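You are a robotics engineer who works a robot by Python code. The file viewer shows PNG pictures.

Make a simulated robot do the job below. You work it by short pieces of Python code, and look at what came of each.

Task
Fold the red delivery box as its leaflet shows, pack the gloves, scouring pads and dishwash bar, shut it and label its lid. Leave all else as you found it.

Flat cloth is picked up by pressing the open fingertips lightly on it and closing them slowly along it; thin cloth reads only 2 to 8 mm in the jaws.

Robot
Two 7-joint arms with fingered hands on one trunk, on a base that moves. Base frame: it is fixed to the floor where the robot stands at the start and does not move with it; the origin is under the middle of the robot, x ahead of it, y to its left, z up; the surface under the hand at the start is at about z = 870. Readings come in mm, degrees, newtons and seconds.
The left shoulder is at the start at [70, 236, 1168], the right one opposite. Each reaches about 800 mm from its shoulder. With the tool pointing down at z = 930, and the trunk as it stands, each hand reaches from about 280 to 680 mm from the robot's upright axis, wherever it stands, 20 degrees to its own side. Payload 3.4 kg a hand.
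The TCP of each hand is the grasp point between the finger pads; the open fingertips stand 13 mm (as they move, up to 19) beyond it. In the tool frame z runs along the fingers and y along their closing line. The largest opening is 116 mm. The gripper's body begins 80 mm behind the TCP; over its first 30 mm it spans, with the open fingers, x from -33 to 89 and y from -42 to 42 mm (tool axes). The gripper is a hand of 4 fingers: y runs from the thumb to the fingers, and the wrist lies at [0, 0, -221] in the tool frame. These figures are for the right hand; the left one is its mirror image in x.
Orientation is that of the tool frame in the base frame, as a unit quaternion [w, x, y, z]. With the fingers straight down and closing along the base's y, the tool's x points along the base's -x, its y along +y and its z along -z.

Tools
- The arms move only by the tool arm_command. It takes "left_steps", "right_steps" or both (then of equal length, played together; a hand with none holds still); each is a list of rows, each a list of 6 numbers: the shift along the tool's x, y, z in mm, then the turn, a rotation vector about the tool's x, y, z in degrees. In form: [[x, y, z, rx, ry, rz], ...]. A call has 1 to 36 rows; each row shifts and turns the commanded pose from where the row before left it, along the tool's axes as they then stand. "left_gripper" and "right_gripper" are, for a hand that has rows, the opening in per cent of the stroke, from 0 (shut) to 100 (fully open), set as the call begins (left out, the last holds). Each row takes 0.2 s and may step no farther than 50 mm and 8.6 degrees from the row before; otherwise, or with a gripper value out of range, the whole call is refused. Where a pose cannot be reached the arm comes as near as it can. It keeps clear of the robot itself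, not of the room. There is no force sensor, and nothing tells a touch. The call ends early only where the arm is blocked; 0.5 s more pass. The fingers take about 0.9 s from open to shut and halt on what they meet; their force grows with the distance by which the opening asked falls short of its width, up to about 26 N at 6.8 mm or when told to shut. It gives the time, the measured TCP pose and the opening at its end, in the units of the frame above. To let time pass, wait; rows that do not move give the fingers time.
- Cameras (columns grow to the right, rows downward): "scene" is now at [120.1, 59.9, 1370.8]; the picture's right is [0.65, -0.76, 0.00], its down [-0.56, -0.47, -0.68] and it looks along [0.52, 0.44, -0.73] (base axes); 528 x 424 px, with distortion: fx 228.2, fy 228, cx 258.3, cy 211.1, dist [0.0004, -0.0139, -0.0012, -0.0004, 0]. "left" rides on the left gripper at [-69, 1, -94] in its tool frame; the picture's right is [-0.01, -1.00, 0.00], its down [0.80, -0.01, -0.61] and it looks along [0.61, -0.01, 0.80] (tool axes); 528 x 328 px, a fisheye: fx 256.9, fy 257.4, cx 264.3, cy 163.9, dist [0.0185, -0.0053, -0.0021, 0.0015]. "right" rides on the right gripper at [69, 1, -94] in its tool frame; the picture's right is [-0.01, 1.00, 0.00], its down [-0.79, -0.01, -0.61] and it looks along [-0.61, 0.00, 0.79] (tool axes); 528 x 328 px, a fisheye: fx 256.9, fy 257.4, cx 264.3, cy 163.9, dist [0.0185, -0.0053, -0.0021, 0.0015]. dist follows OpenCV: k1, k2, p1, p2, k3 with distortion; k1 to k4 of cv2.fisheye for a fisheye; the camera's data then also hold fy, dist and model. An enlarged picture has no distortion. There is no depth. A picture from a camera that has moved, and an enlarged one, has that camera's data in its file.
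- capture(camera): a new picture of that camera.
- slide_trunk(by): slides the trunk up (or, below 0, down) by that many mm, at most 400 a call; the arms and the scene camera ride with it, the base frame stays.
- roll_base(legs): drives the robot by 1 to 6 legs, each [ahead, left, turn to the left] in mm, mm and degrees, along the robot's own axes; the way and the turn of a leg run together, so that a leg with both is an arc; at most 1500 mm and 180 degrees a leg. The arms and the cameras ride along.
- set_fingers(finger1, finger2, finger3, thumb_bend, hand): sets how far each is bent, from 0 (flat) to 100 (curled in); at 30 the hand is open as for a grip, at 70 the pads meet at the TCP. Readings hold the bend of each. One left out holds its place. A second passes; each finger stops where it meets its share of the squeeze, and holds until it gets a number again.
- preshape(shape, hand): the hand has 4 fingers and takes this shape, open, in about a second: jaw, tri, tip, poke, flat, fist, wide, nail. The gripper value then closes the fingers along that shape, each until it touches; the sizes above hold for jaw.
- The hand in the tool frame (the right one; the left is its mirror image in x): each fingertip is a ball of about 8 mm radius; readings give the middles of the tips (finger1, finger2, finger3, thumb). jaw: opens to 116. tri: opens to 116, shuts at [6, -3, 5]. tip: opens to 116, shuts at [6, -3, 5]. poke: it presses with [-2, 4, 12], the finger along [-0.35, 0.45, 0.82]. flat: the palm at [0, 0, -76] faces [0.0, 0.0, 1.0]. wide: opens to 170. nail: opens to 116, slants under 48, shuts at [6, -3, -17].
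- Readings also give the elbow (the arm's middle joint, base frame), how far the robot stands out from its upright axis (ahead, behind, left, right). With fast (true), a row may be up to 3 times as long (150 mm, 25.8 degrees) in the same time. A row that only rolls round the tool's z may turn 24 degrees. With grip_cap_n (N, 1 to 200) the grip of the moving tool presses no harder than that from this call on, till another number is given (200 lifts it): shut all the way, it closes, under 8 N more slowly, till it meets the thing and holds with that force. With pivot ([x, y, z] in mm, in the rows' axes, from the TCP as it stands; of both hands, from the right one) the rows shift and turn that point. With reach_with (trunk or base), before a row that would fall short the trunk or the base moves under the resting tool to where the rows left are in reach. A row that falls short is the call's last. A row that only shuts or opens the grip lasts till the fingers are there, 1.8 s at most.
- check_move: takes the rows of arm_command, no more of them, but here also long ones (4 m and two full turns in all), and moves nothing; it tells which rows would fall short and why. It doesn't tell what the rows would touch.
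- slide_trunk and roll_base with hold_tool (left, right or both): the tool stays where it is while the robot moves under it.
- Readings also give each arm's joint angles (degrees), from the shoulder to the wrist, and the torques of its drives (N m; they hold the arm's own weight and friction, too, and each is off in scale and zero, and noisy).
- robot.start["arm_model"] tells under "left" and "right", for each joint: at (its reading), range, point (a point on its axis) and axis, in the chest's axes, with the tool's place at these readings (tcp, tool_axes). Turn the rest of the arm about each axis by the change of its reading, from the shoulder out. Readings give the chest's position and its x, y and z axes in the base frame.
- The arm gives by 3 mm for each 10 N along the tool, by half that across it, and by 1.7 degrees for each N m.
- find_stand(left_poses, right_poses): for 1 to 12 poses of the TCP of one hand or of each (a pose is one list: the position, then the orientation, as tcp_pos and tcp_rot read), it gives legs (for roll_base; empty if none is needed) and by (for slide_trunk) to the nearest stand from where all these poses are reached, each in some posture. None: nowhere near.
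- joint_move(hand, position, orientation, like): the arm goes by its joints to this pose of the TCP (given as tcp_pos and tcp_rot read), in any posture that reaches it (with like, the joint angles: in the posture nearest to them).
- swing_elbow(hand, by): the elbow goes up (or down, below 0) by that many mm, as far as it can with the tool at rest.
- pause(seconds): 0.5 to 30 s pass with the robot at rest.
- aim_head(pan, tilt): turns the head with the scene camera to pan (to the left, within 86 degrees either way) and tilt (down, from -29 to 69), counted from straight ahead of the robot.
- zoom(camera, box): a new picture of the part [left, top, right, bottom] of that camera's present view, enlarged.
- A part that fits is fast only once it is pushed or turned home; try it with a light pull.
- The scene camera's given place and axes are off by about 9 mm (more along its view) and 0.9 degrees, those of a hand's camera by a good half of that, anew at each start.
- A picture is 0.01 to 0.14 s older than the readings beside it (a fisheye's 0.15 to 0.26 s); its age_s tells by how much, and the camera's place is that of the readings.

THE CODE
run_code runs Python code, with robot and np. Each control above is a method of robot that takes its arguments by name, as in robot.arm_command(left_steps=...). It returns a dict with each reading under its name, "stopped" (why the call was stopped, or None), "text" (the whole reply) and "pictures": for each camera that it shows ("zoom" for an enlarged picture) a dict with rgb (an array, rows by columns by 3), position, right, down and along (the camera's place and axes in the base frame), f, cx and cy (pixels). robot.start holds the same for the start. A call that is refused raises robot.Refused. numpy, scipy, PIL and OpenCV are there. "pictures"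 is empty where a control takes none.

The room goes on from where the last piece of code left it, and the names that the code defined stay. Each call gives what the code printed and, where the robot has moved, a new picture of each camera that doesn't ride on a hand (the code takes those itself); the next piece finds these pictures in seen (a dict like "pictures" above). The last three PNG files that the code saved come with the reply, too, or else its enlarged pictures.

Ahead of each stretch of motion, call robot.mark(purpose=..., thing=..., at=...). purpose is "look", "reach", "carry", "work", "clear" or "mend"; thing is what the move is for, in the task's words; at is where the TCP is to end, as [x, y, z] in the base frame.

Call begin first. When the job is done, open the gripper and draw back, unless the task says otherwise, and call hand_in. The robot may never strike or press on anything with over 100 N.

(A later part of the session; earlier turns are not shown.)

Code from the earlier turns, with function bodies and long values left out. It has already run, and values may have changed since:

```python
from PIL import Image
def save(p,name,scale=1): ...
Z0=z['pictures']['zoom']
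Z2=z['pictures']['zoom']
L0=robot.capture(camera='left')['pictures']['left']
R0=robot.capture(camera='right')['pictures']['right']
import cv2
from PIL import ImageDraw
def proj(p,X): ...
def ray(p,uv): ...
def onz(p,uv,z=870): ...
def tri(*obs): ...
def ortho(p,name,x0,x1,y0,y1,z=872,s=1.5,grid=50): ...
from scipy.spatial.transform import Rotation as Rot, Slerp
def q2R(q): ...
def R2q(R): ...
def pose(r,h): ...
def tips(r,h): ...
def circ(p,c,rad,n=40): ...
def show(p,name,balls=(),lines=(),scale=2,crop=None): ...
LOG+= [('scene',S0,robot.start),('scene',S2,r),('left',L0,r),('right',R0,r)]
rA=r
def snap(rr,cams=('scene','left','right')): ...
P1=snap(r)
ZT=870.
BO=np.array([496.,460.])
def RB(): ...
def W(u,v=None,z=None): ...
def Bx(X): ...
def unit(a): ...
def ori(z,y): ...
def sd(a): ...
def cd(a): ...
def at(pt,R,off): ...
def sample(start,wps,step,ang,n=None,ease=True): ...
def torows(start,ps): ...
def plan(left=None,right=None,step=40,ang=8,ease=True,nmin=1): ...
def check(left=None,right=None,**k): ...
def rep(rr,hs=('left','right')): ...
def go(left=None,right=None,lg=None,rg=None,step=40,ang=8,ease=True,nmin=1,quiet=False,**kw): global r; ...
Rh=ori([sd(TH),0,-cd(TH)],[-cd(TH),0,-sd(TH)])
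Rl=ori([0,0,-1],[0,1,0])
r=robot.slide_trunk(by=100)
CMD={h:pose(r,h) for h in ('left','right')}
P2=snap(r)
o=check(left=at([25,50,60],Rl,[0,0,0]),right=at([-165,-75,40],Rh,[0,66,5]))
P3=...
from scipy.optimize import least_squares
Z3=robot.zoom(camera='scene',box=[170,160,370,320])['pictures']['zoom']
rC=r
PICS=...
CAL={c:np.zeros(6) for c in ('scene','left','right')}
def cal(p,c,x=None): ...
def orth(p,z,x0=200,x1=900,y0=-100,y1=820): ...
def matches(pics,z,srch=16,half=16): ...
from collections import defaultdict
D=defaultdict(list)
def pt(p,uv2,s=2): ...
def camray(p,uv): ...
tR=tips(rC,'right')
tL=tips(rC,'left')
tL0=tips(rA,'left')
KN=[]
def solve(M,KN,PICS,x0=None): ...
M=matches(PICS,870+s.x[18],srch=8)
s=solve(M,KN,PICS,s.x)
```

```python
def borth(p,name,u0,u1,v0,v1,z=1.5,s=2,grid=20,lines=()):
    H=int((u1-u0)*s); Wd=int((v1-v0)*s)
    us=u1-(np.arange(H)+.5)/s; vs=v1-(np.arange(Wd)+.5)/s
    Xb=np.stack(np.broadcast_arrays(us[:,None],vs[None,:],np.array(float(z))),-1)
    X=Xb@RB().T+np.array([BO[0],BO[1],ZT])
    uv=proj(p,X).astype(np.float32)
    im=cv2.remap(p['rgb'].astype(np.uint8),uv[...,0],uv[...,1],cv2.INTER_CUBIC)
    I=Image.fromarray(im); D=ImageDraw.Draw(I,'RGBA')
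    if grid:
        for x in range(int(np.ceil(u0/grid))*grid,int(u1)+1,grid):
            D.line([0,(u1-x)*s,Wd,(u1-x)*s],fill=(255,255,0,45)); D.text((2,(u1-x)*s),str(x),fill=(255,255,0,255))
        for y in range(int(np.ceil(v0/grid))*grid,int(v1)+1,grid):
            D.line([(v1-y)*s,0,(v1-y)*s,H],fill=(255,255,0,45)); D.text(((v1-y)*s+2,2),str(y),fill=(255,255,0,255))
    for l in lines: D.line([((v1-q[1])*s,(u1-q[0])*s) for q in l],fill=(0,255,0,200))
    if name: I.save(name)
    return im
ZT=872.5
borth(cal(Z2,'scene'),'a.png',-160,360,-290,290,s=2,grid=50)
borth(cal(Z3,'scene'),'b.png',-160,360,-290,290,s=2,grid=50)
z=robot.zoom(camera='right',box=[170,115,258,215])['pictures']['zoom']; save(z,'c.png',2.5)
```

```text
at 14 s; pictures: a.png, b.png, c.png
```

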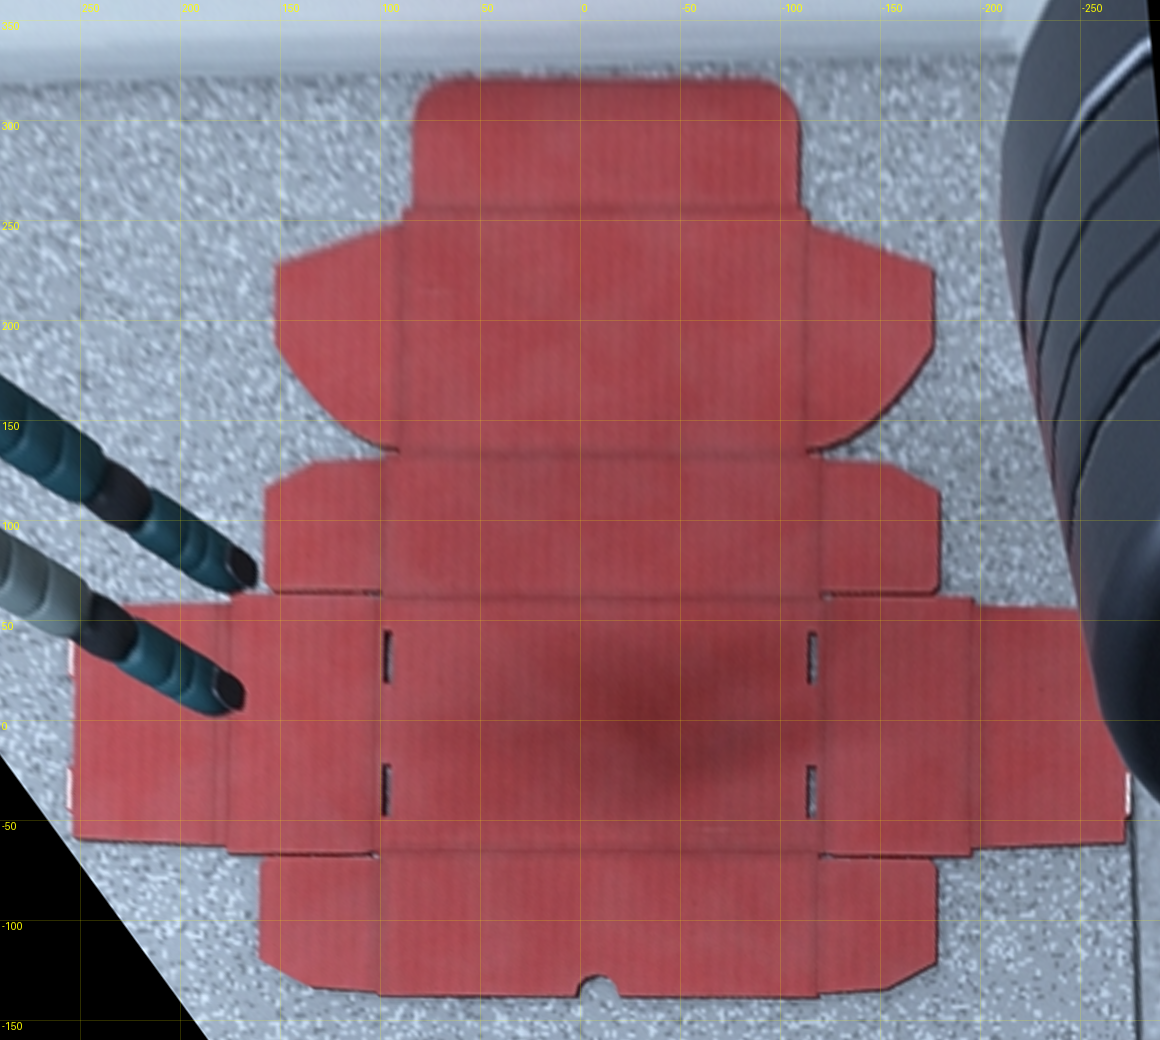

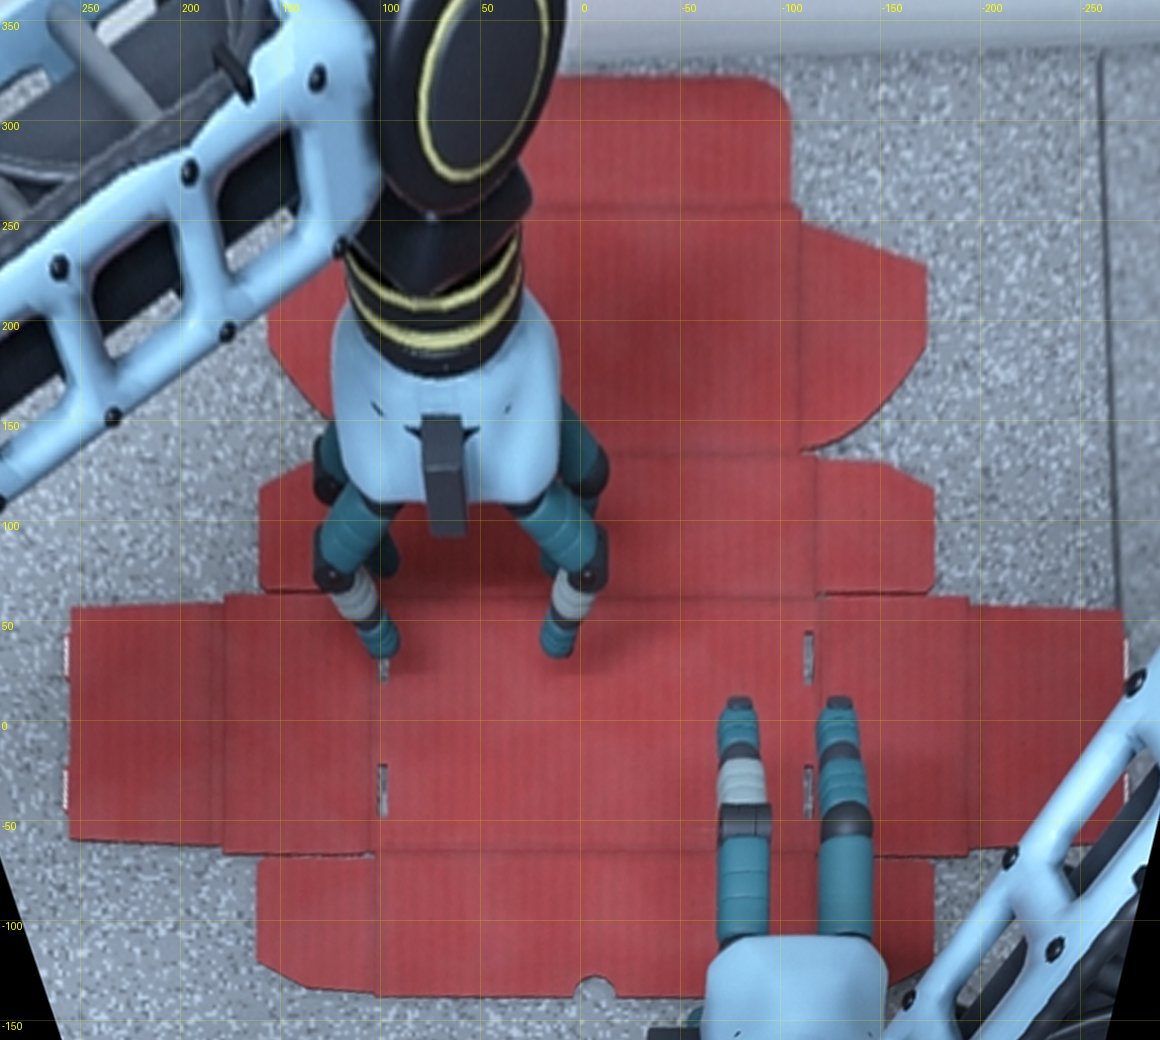

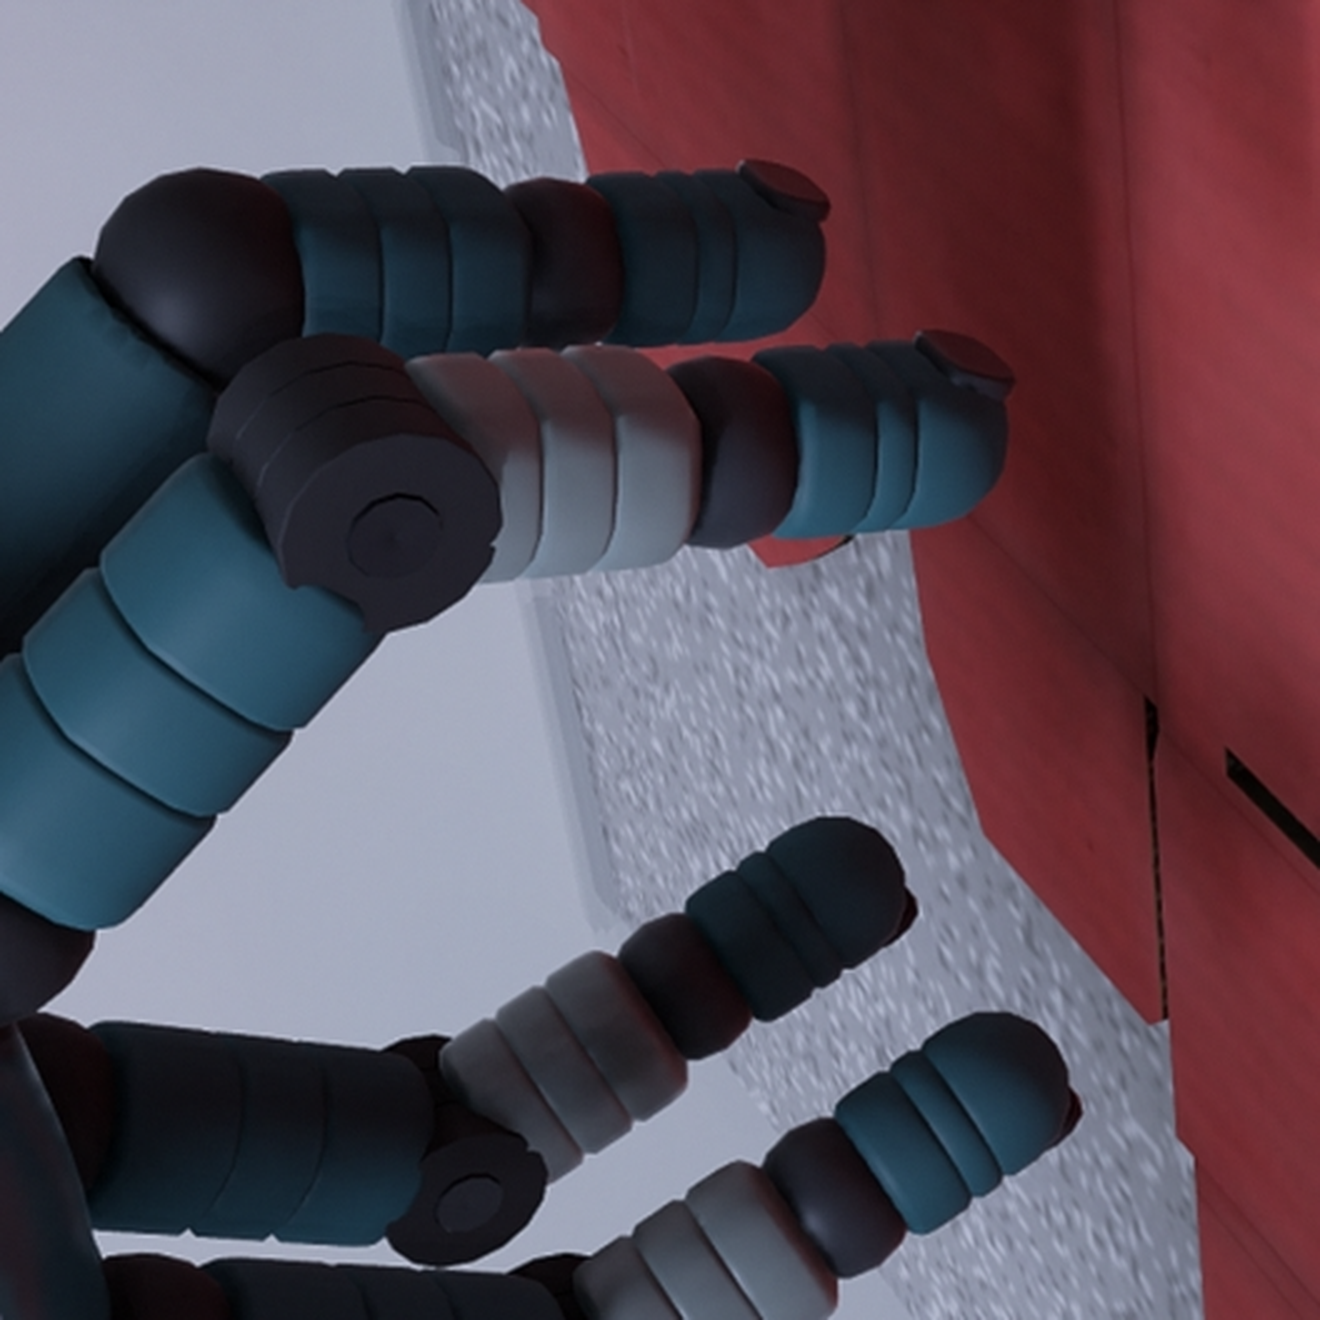

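```python
BO=W(-2.3,-7.5,0)[:2]
def blank():
    h=[[(-63,-113),(-63,113),(63,113),(63,-113),(-63,-113)],[(-63,110),(-135,110),(-135,-110),(-63,-110)],[(63,110),(135,110),(135,-110),(63,-110)]]
    for sg in (1,-1):
        h+=[[(-64,113*sg),(-64,185.5*sg),(64,185.5*sg),(64,113*sg)],[(-60,185.5*sg),(-58,263*sg),(58,263*sg),(60,185.5*sg)],[(-66,110*sg),(-66,169*sg),(-118,169*sg),(-131,143*sg),(-133,110*sg)],[(66,110*sg),(66,169*sg),(118,169*sg),(131,143*sg),(133,110*sg)]]
        h+=[[(20*k,104*sg),(46*k,104*sg),(46*k,108.5*sg),(20*k,108.5*sg),(20*k,104*sg)] for k in (1,-1)]
        h+=[[(137,102*sg),(140,118*sg),(157,141*sg),(190,164*sg),(229,164*sg),(250,102*sg),(137,102*sg)]]
    return h
borth(cal(P3['right'],'right'),'a.png',-160,100,-200,150,s=3,grid=50,lines=blank())
borth(cal(P3['left'],'left'),'b.png',-160,100,-150,200,s=3,grid=50,lines=blank())
print(BO)
```

```text
[494.45627031 452.3086478 ]
at 14 s; pictures: a.png, b.png
```

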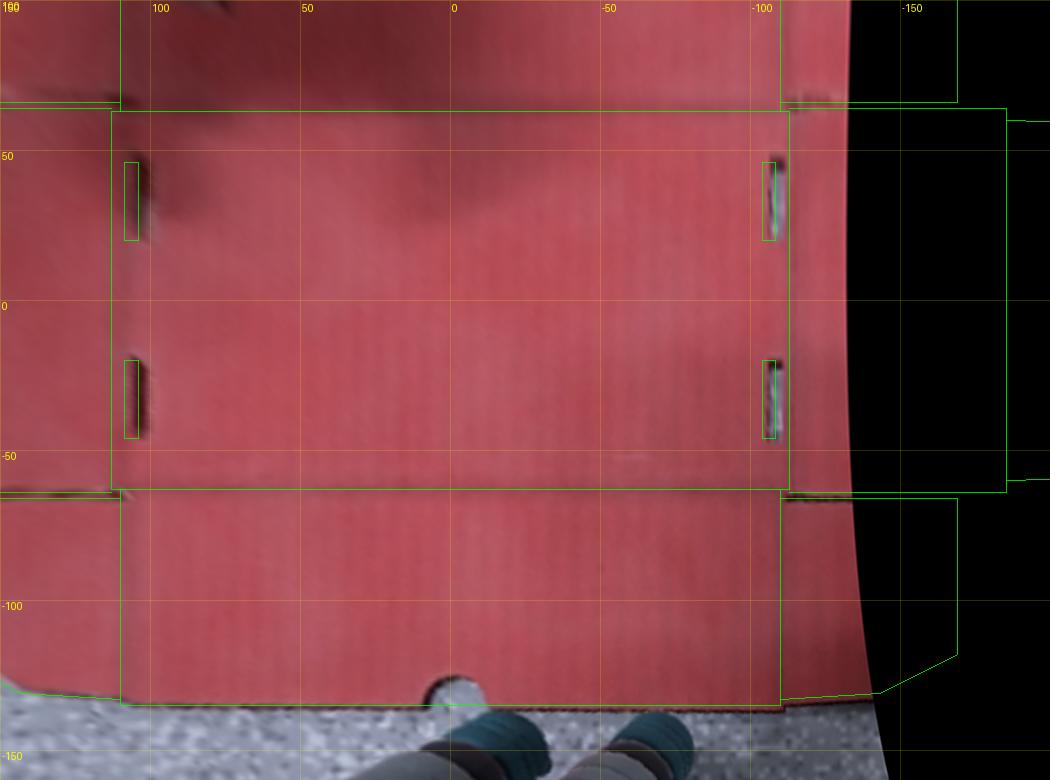

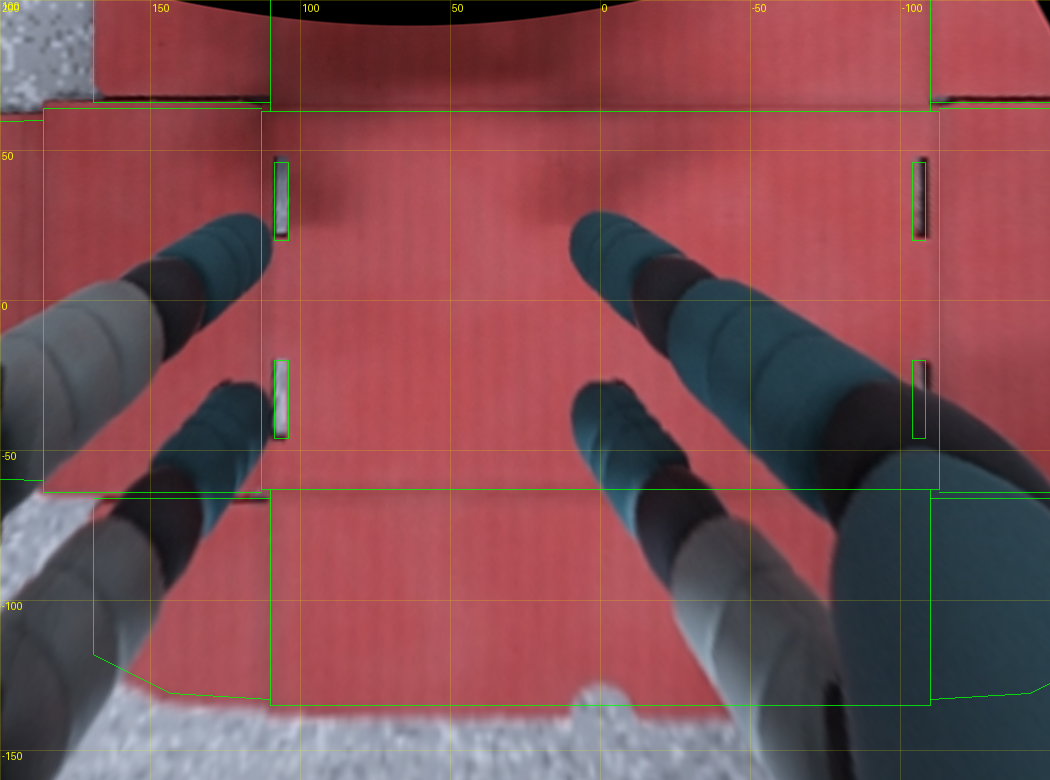

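```python
BO=W(0,-1,0)[:2]
LT=[0,66,5]
robot.mark(purpose='reach',thing='front wall of the red delivery box',at=[float(x) for x in at([-150,-68,8],Rh,LT)[0]])
go(left=[at([26,52,24],Rl,[0,0,0]),at([26,52,12.5],Rl,[0,0,0])],right=[at([-156,-68,16],Rh,LT),at([-150,-68,7],Rh,LT)],step=10)
P4=snap(r,('left','right'))
z=robot.zoom(camera='right',box=[360,80,460,210])['pictures']['zoom']; save(z,'a.png',2)
z=robot.zoom(camera='left',box=[300,200,420,300])['pictures']['zoom']; save(z,'b.png',2)
save(P4['left'],'c.png',2)
```

```text
t 15.6 rows 6
left tcp [25.  51.4 14.7] err [-1.  -0.6  2.2] [-0.1 -0.1 -0.1] w 63.6 bend [48.0, 48.0, 48.0, 48.0] 
   tips [[43.9, 90.9, 9.7], [5.9, 92.2, 9.9], [5.9, 11.3, 10.0], [43.8, 11.6, 9.9]] 
   q [66.8, 8.8, -81.7, 57.2, 68.1, -81.3, 138.5] tau [9.97, -1.32, 3.71, 2.37, 0.06, -0.11, 0.03]
right tcp [-119.1  -69.4   67. ] err [ 0.1 -1.4  1.4] [0.1 0.1 0.1] w 116.2 bend [30.0, 30.0, 30.0, 30.0] 
   tips [[-149.5, -87.9, 8.9], [-150.2, -50.3, 8.4], [-79.5, -50.7, 119.6], [-79.7, -87.8, 119.9]] 
   q [101.2, -2.6, -146.6, 129.4, 23.7, -92.0, -23.3] tau [9.11, 1.34, 4.34, 0.37, -0.44, -0.6, 0.13]
at 16 s; pictures: scene, a.png, b.png, c.png
```

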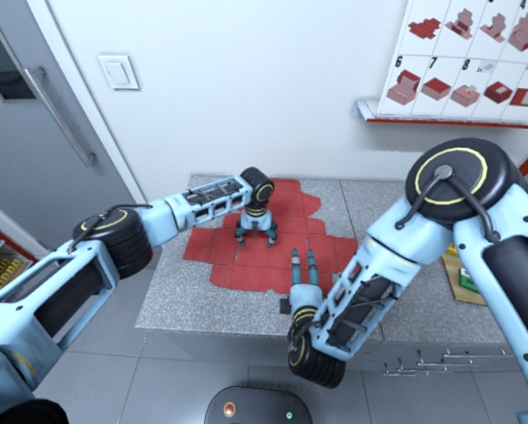

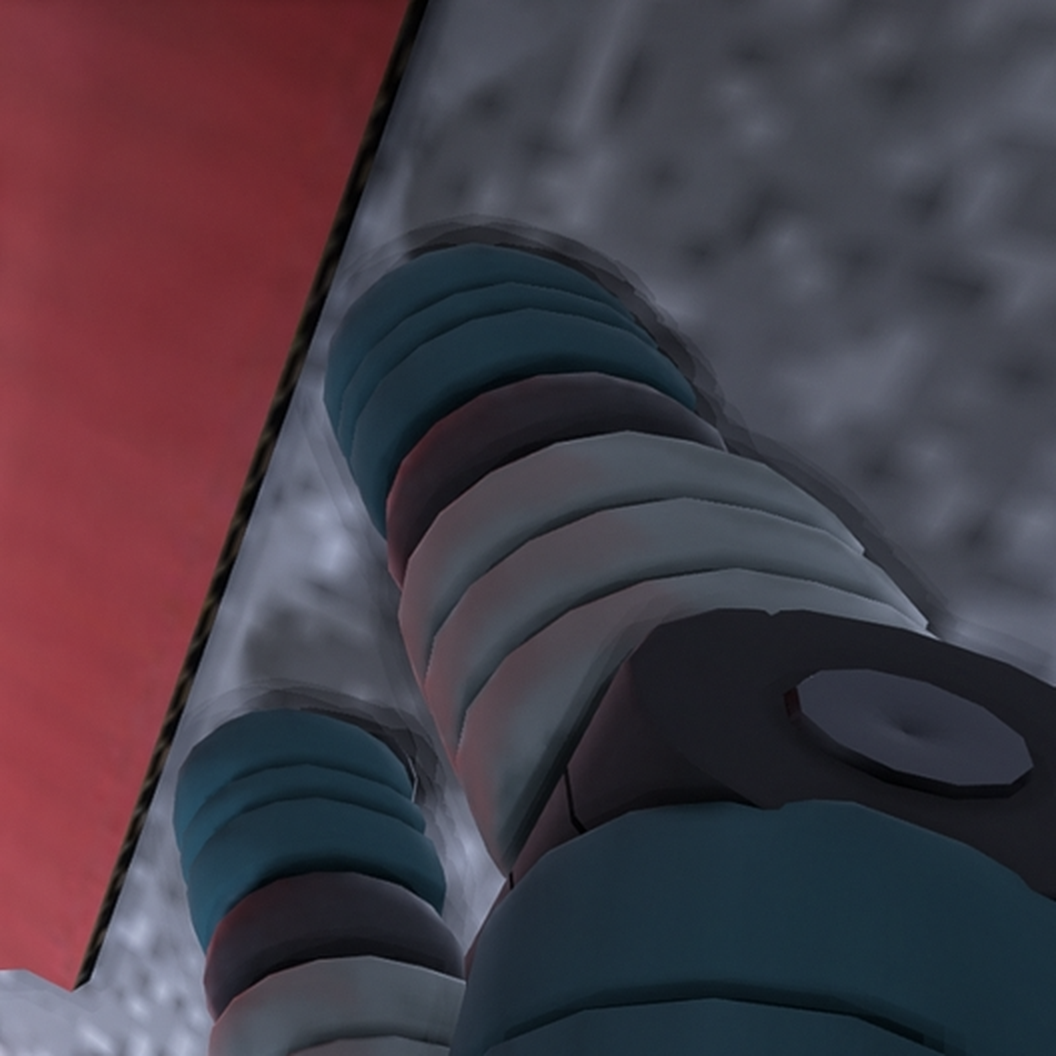

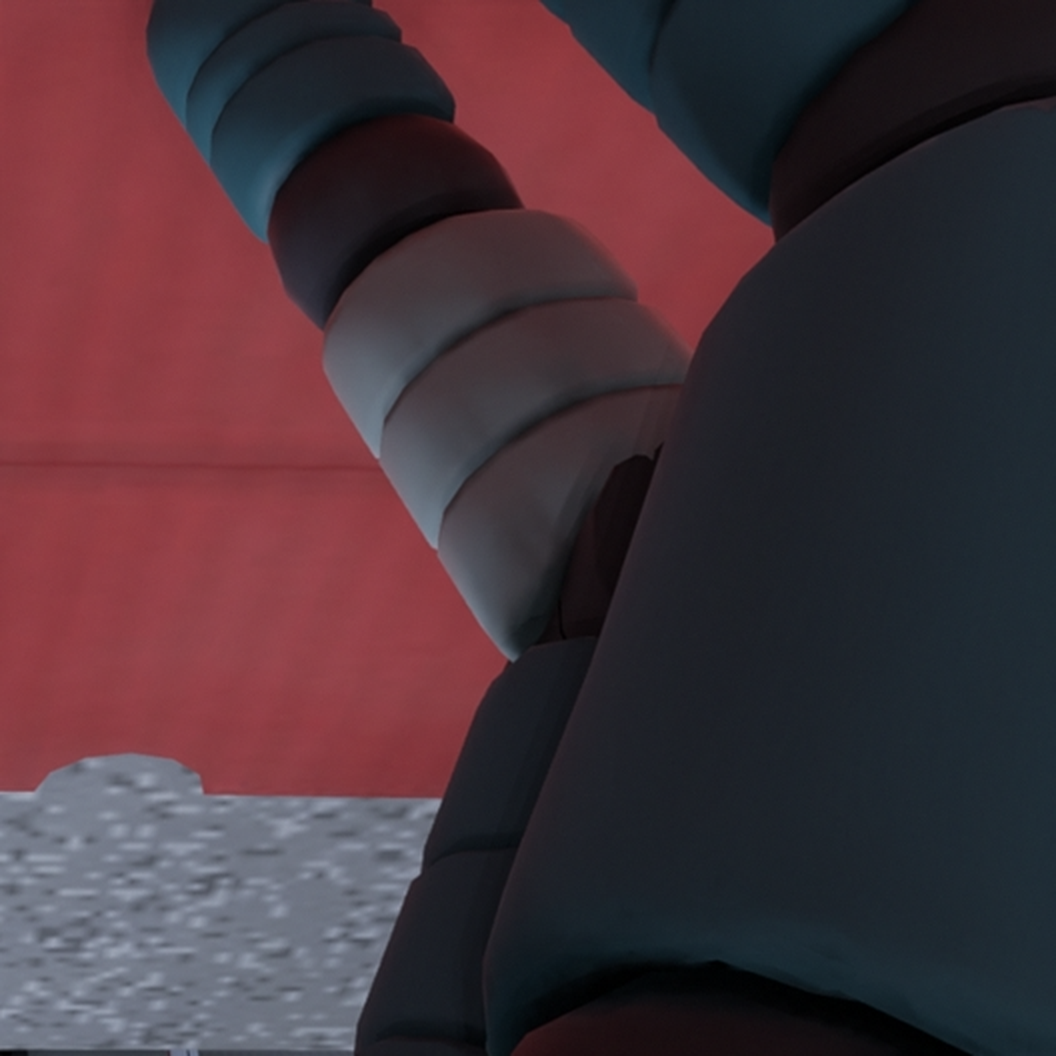

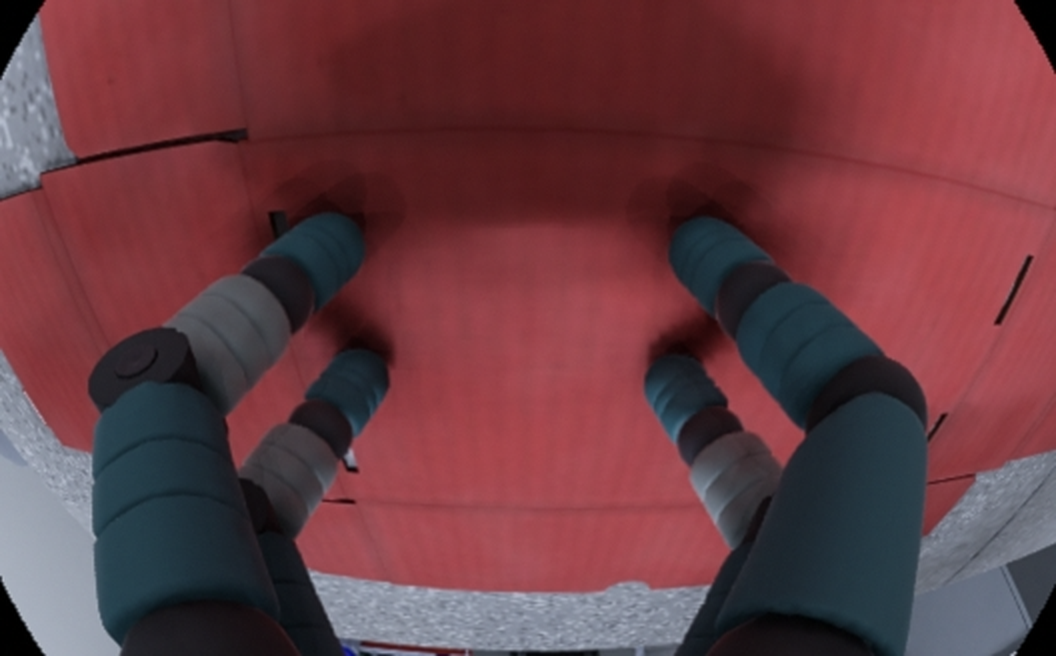

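```python
robot.mark(purpose='work',thing='front wall of the red delivery box',at=[float(x) for x in at([-60,-68,60],Rh,LT)[0]])
go(left=[at([26,52,10.5],Rl,[0,0,0])],right=[at([-147,-68,5.5],Rh,LT),at([-137.5,-68,5.5],Rh,LT)],step=4,ease=False)
P5=snap(r,('left','right'))
z=robot.zoom(camera='right',box=[360,80,460,210])['pictures']['zoom']; save(z,'a.png',2)
borth(cal(P5['left'],'left'),'b.png',-160,100,-150,200,s=3,grid=50,lines=blank())
```

```text
t 17.0 rows 4
left tcp [25.  51.3 14.5] err [-1.  -0.7  4. ] [-0.1 -0.1 -0.1] w 63.5 bend [48.0, 48.0, 48.0, 48.0] 
   tips [[43.9, 90.8, 9.5], [5.9, 92.1, 9.7], [5.9, 11.2, 9.8], [43.8, 11.5, 9.7]] 
   q [67.0, 8.7, -81.7, 56.9, 68.3, -81.3, 138.3] tau [8.45, -0.14, 2.98, 1.79, -0.18, 0.02, 0.09]
right tcp [-108.5  -69.6   65. ] err [-1.7 -1.6  0.9] [0.1 0.4 0.1] w 116.2 bend [30.0, 30.0, 30.0, 30.0] 
   tips [[-139.0, -88.1, 7.0], [-139.8, -50.5, 6.5], [-68.7, -50.9, 117.4], [-68.9, -88.0, 117.8]] 
   q [101.8, -1.0, -146.6, 128.1, 23.0, -89.6, -25.0] tau [9.79, 2.08, 4.41, 0.11, -0.4, -0.38, 0.12]
at 17 s; pictures: scene, a.png, b.png
```

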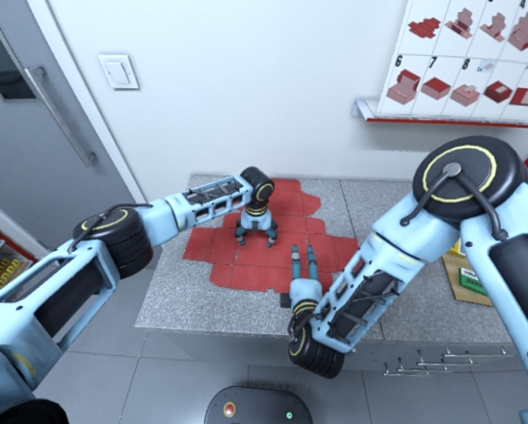

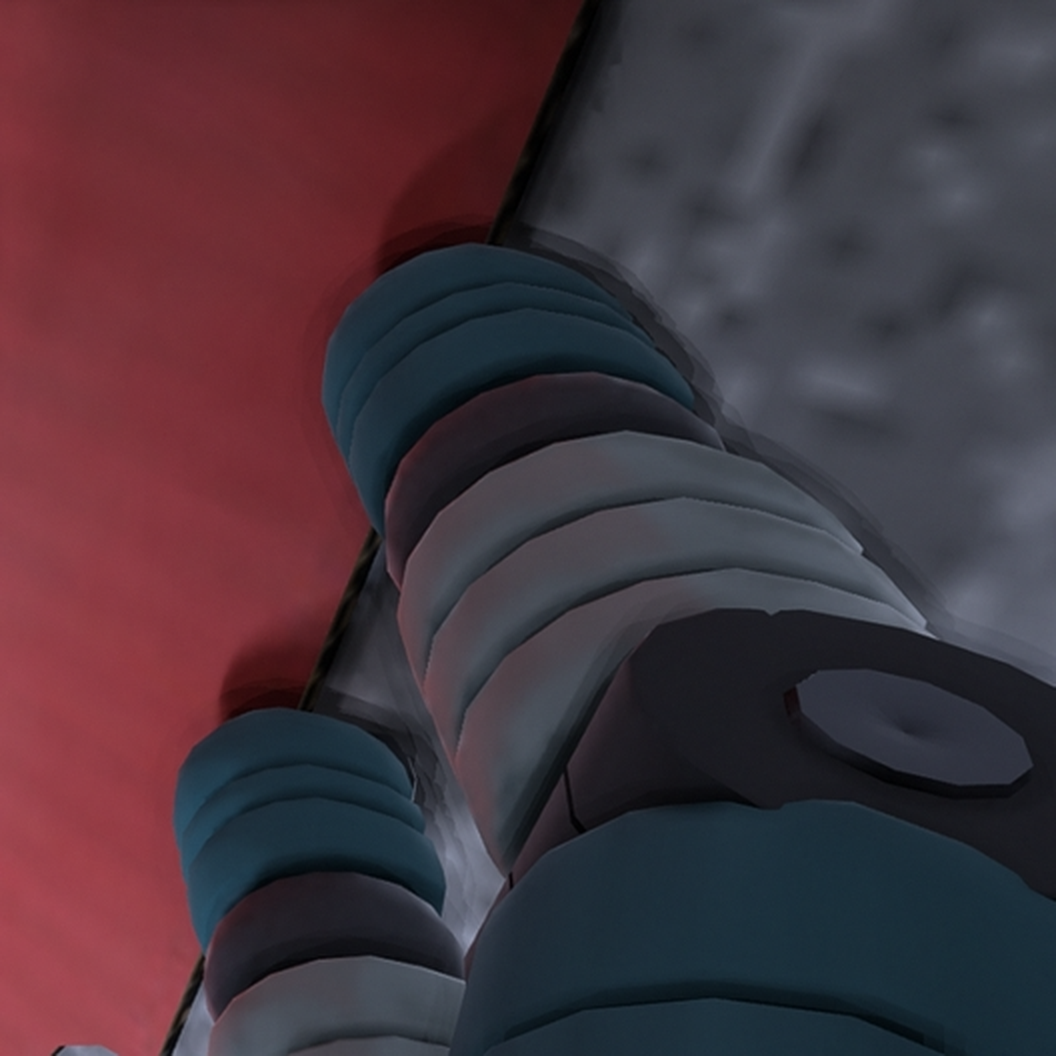

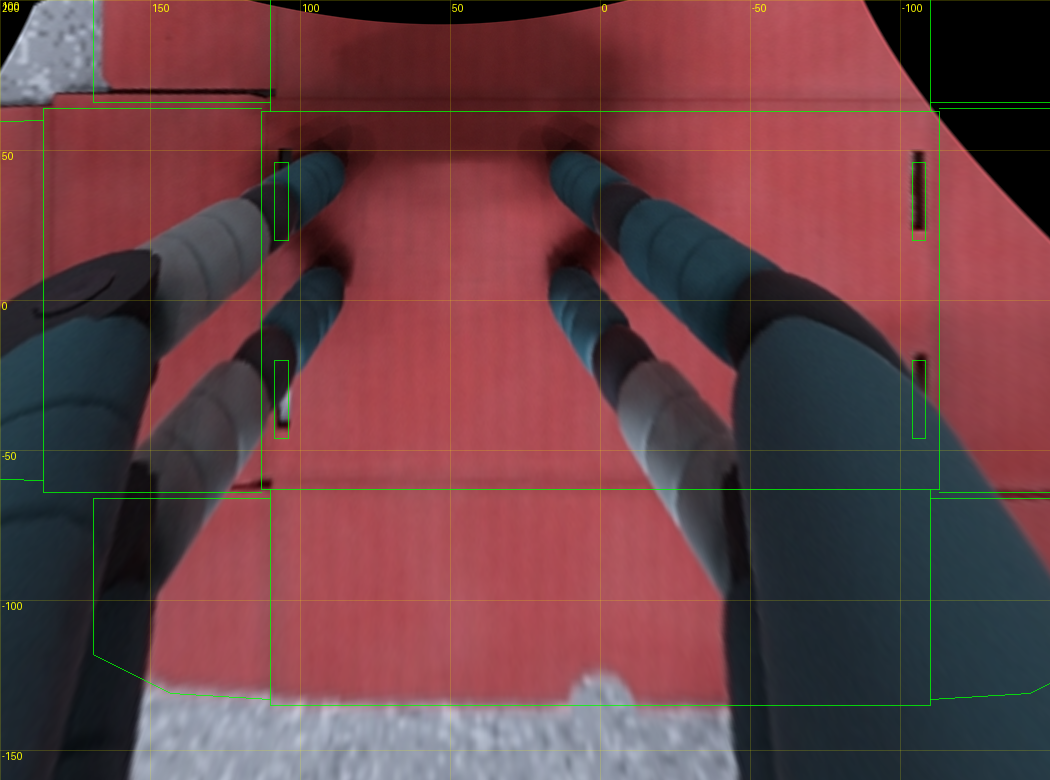

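```python
def rotabout(ps,pt,axis,ang):
    Q=Rot.from_rotvec(RB()@unit(axis)*np.radians(ang)).as_matrix(); c=W(pt)
    return (c+Q@(ps[0]-c),Q@ps[1])
print(np.abs(P4['left']['rgb'].astype(float)-P5['left']['rgb'])[:100].mean())
H0=CMD['right']
go(right=[rotabout(H0,[-63,0,0],[0,1,0],a) for a in (4,8,12)],step=6,ease=False)
P6=snap(r,('left','right'))
save(P6['right'],'a.png',2); save(P6['left'],'b.png',2)
z=robot.zoom(camera='right',box=[360,80,460,210])['pictures']['zoom']; save(z,'c.png',2)
```

```text
3.5352714646464647
t 18.3 rows 3
right tcp [-94.1 -70.5  73. ] err [-1.6 -2.5  1.2] [-0.1 -0.1  0.1] w 115.7 bend [30.0, 30.0, 30.0, 30.0] 
   tips [[-135.6, -89.1, 22.4], [-136.5, -51.5, 21.9], [-44.6, -51.7, 116.3], [-44.7, -88.8, 116.8]] 
   q [106.2, 11.4, -139.7, 128.7, 30.0, -75.0, -39.9] tau [10.56, 1.92, 5.71, -0.02, -0.46, -0.32, 0.13]
at 18 s; pictures: scene, a.png, b.png, c.png
```

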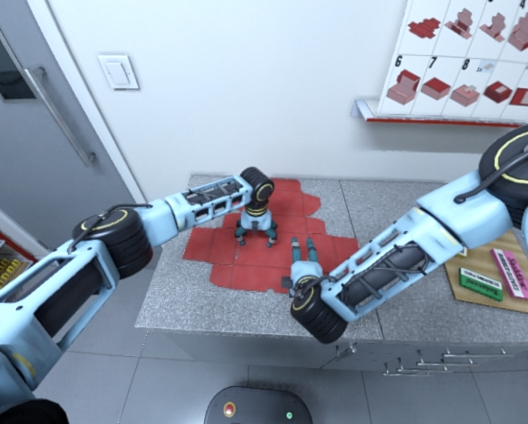

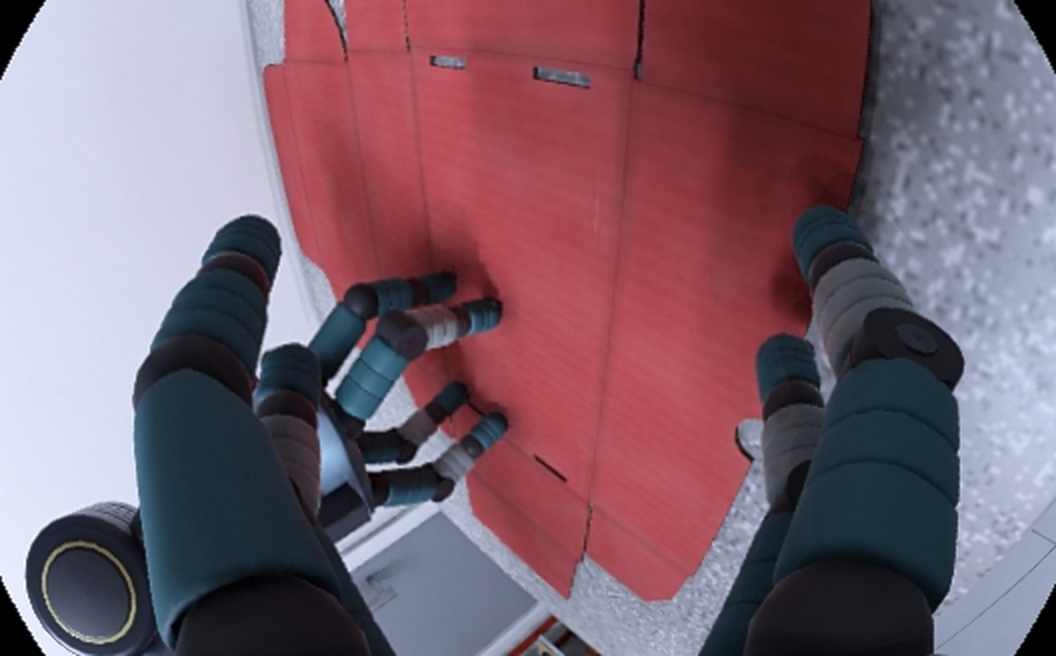

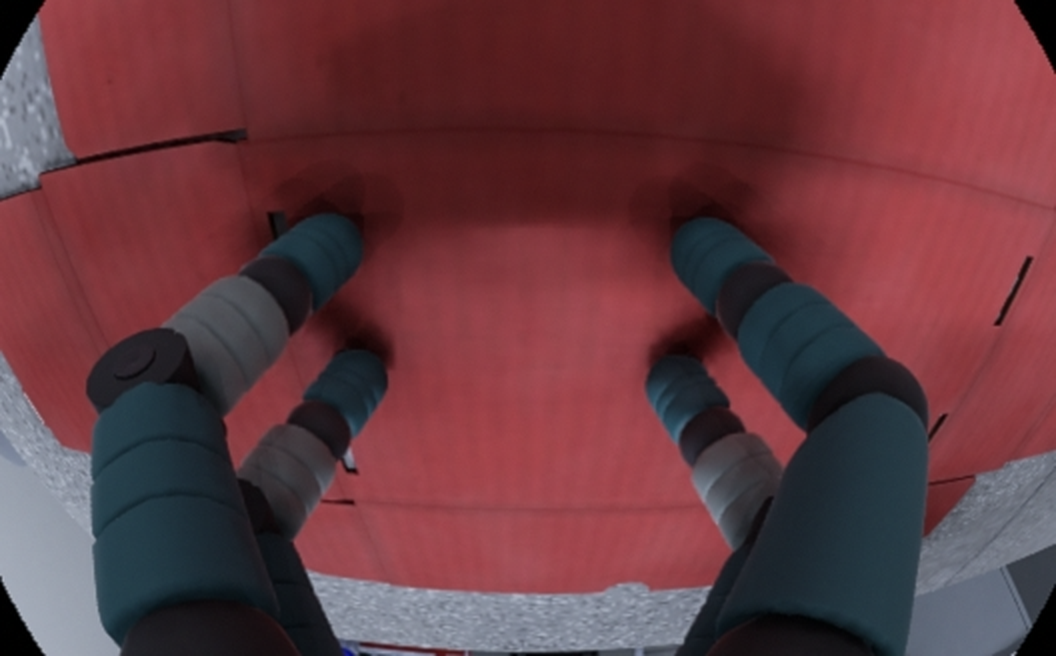

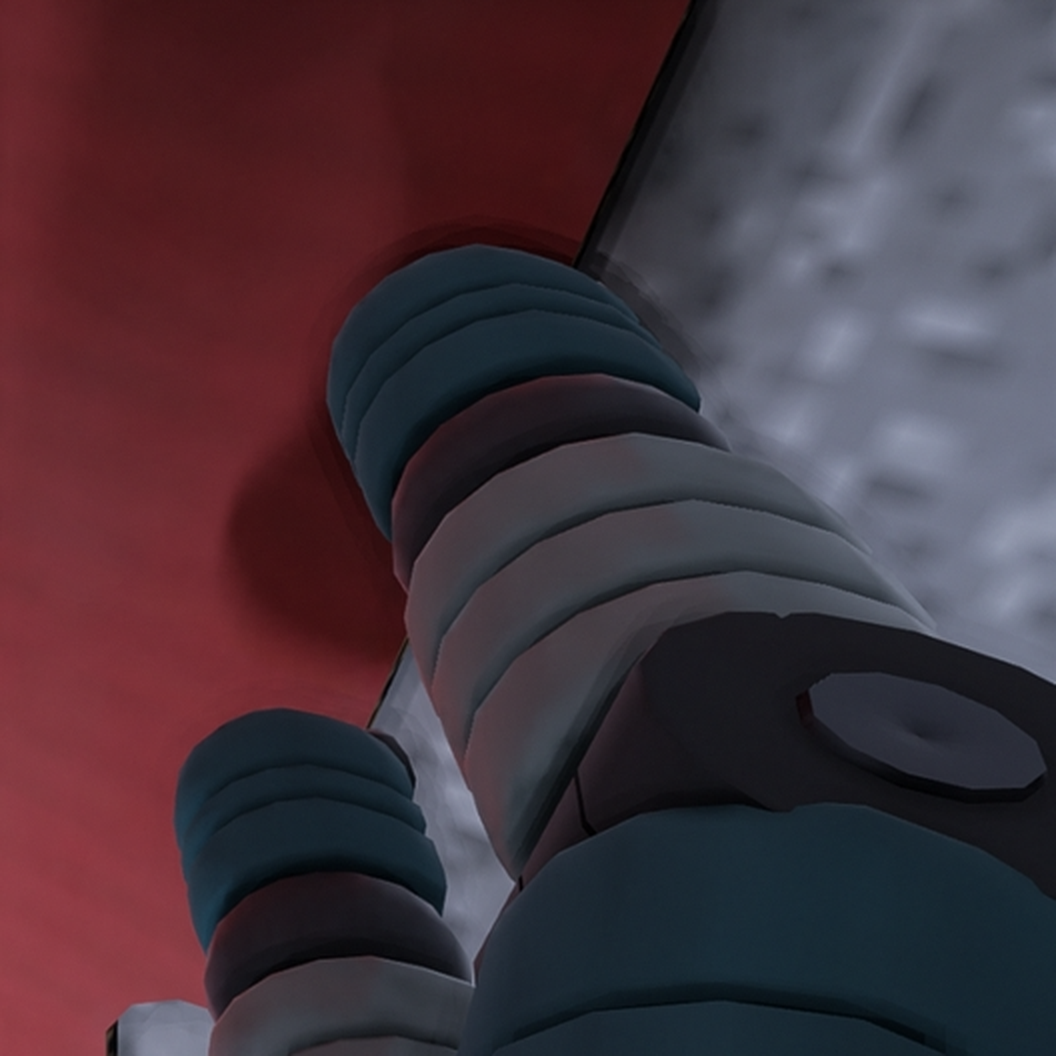

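```python
AM=robot.start['arm_model']
def fk(h,q):
    m=AM[h]; R=np.eye(3); t=np.zeros(3); A=[];P=[]
    for i in range(7):
        a=R@unit(m['axis'][i]); p=R@np.array(m['point'][i])+t; A.append(a); P.append(p)
        Q=Rot.from_rotvec(a*np.radians(q[i]-m['at'][i])).as_matrix(); R=Q@R; t=Q@(t-p)+p
    return np.array(A),np.array(P),R@np.array(m['tcp'])+t,R@np.array(m['tool_axes']).T
def fkw(rr,h):
    A,P,p,R=fk(h,rr[h+'_joint angles']); C=np.array(rr['chest axes']).T; c=np.array(rr['chest position'])
    return A@C.T,P@C.T+c,C@p+c,C@R
RS=[]
for c,p,rr in LOG:
    if not any(rr is x for x in RS): RS.append(rr)
for rr in RS:
  for h in ('right',):
    A,P,p,R=fkw(rr,h); pm,Rm=pose(rr,h)
    g=[A[j]@np.cross(R[:,2],[0,0,1.]) for j in (4,5,6)]
    gx=[A[j]@np.cross(R[:,0],[0,0,1.]) for j in (4,5,6)]
    print(rr['clock'],h,(p-pm).round(1),'g',np.round(g,2),'gx',np.round(gx,2),'tau',rr[h+'_joint torques'][4:])
borth(cal(P5['right'],'right'),'a.png',-160,100,-200,150,s=3,grid=50,lines=blank())
borth(cal(P6['right'],'right'),'b.png',-160,100,-200,150,s=3,grid=50,lines=blank())
```

```text
0.0 right [-1.4 -2.1 -0. ] g [-0.  0.  0.] gx [0.94 0.31 0.  ] tau [-0.06, 0.08, 0.13]
3.0 right [-1.6 -2.2 -0.2] g [0. 0. 0.] gx [0.94 0.31 0.  ] tau [-0.04, 0.06, 0.14]
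6.0 right [-0.7 -0.6  2.8] g [ 0.  0. -0.] gx [0.94 0.3  0.  ] tau [-0.04, 0.05, 0.15]
7.8 right [-0.9 -1.3  2.3] g [ 0.  0. -0.] gx [0.94 0.3  0.  ] tau [0.03, -0.01, 0.15]
13.9 right [-3.6 -1.8  0.6] g [-0.33 -0.78  0.  ] gx [ 0.54 -0.21 -0.85] tau [-0.37, -0.56, 0.09]
15.6 right [-1.9  0.2  0.1] g [-0.34 -0.78  0.  ] gx [ 0.52 -0.21 -0.85] tau [-0.44, -0.6, 0.13]
17.0 right [-3.  -1.9  0.8] g [-0.36 -0.77  0.  ] gx [ 0.48 -0.22 -0.85] tau [-0.4, -0.38, 0.12]
18.3 right [-1.1 -0.1  0.1] g [-0.45 -0.55  0.  ] gx [ 0.33 -0.44 -0.72] tau [-0.46, -0.32, 0.13]
at 18 s; pictures: a.png, b.png
```

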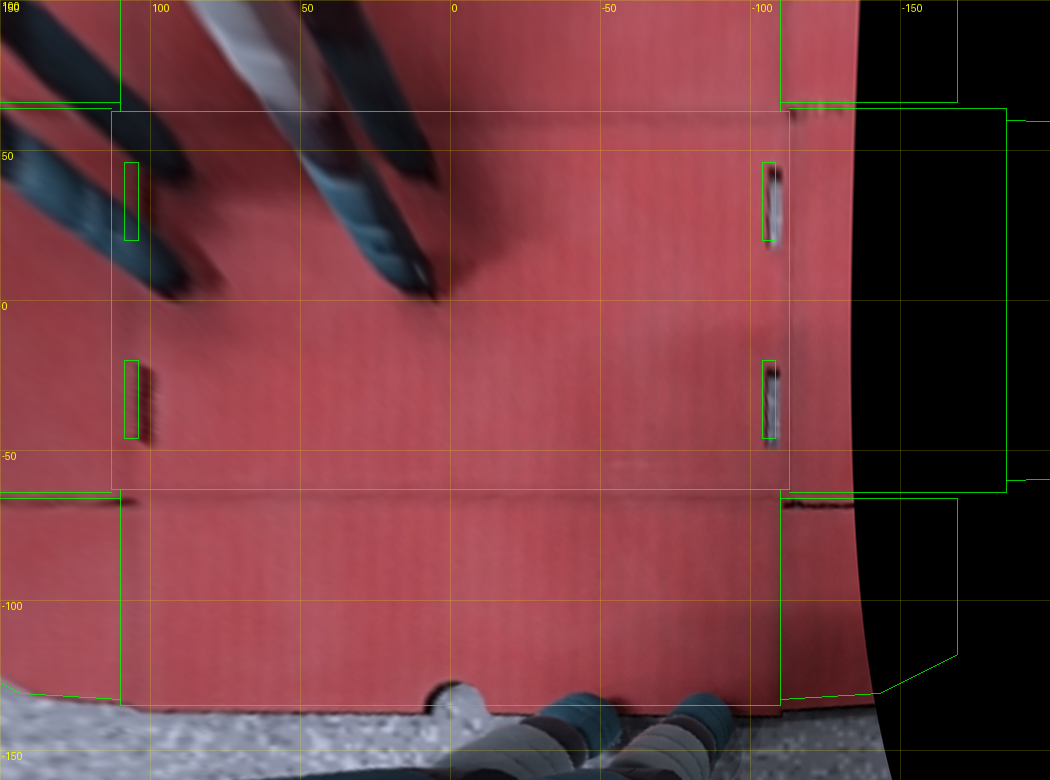

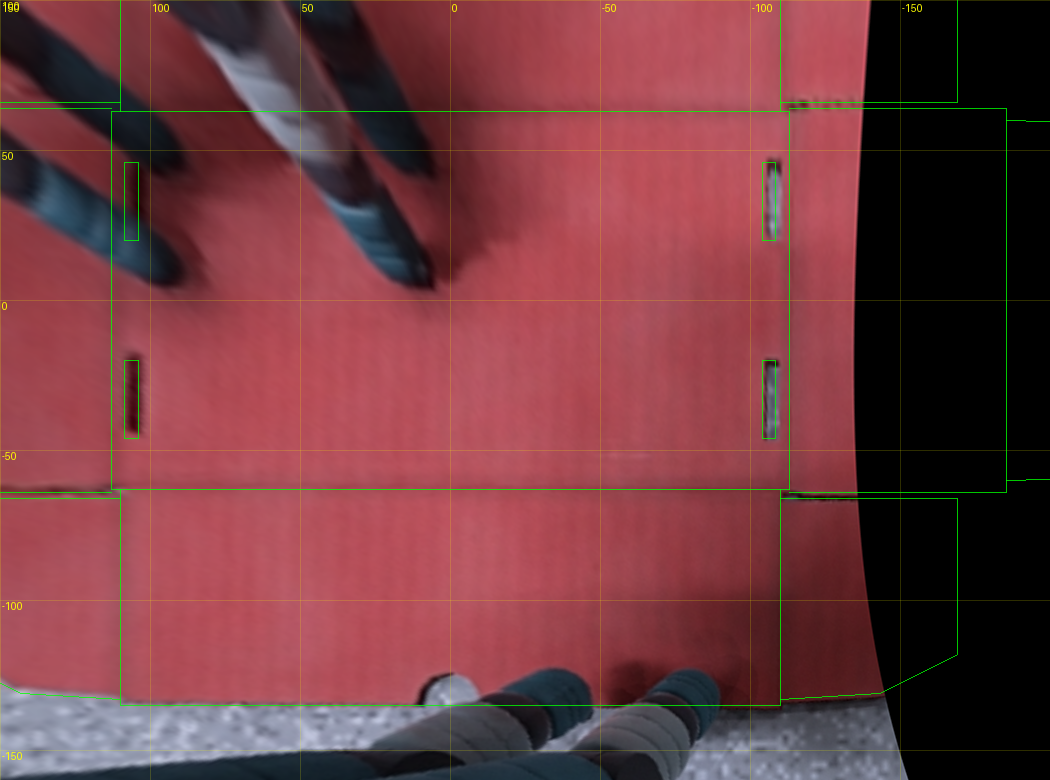

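```python
pr=cal(P6['right'],'right'); tl=tips(r,'left'); uv=proj(pr,tl); print(uv)
z=robot.zoom(camera='right',box=[195,125,265,175])['pictures']['zoom']; ZN=z
im=Image.fromarray(z['rgb']); print(im.size,z['f'])
a=np.clip((z['rgb'].astype(float)/255)**0.6*255,0,255).astype(np.uint8)
Image.fromarray(a).resize((im.width*3,im.height*3),Image.BICUBIC).save('a.png')
z=robot.zoom(camera='right',box=[200,180,270,230])['pictures']['zoom']
a=np.clip((z['rgb'].astype(float)/255)**0.6*255,0,255).astype(np.uint8)
Image.fromarray(a).resize((im.width*3,im.height*3),Image.BICUBIC).save('b.png')
print(Bx(pr['position']))
```

```text
[[227.84934543 196.82571537]
 [246.63490415 213.21167693]
 [242.84318325 157.78804558]
 [220.43572966 143.97164504]]
(528, 528) 1881.7
[-157.94342879 -136.16299336  138.25473431]
at 18 s; pictures: a.png, b.png
```

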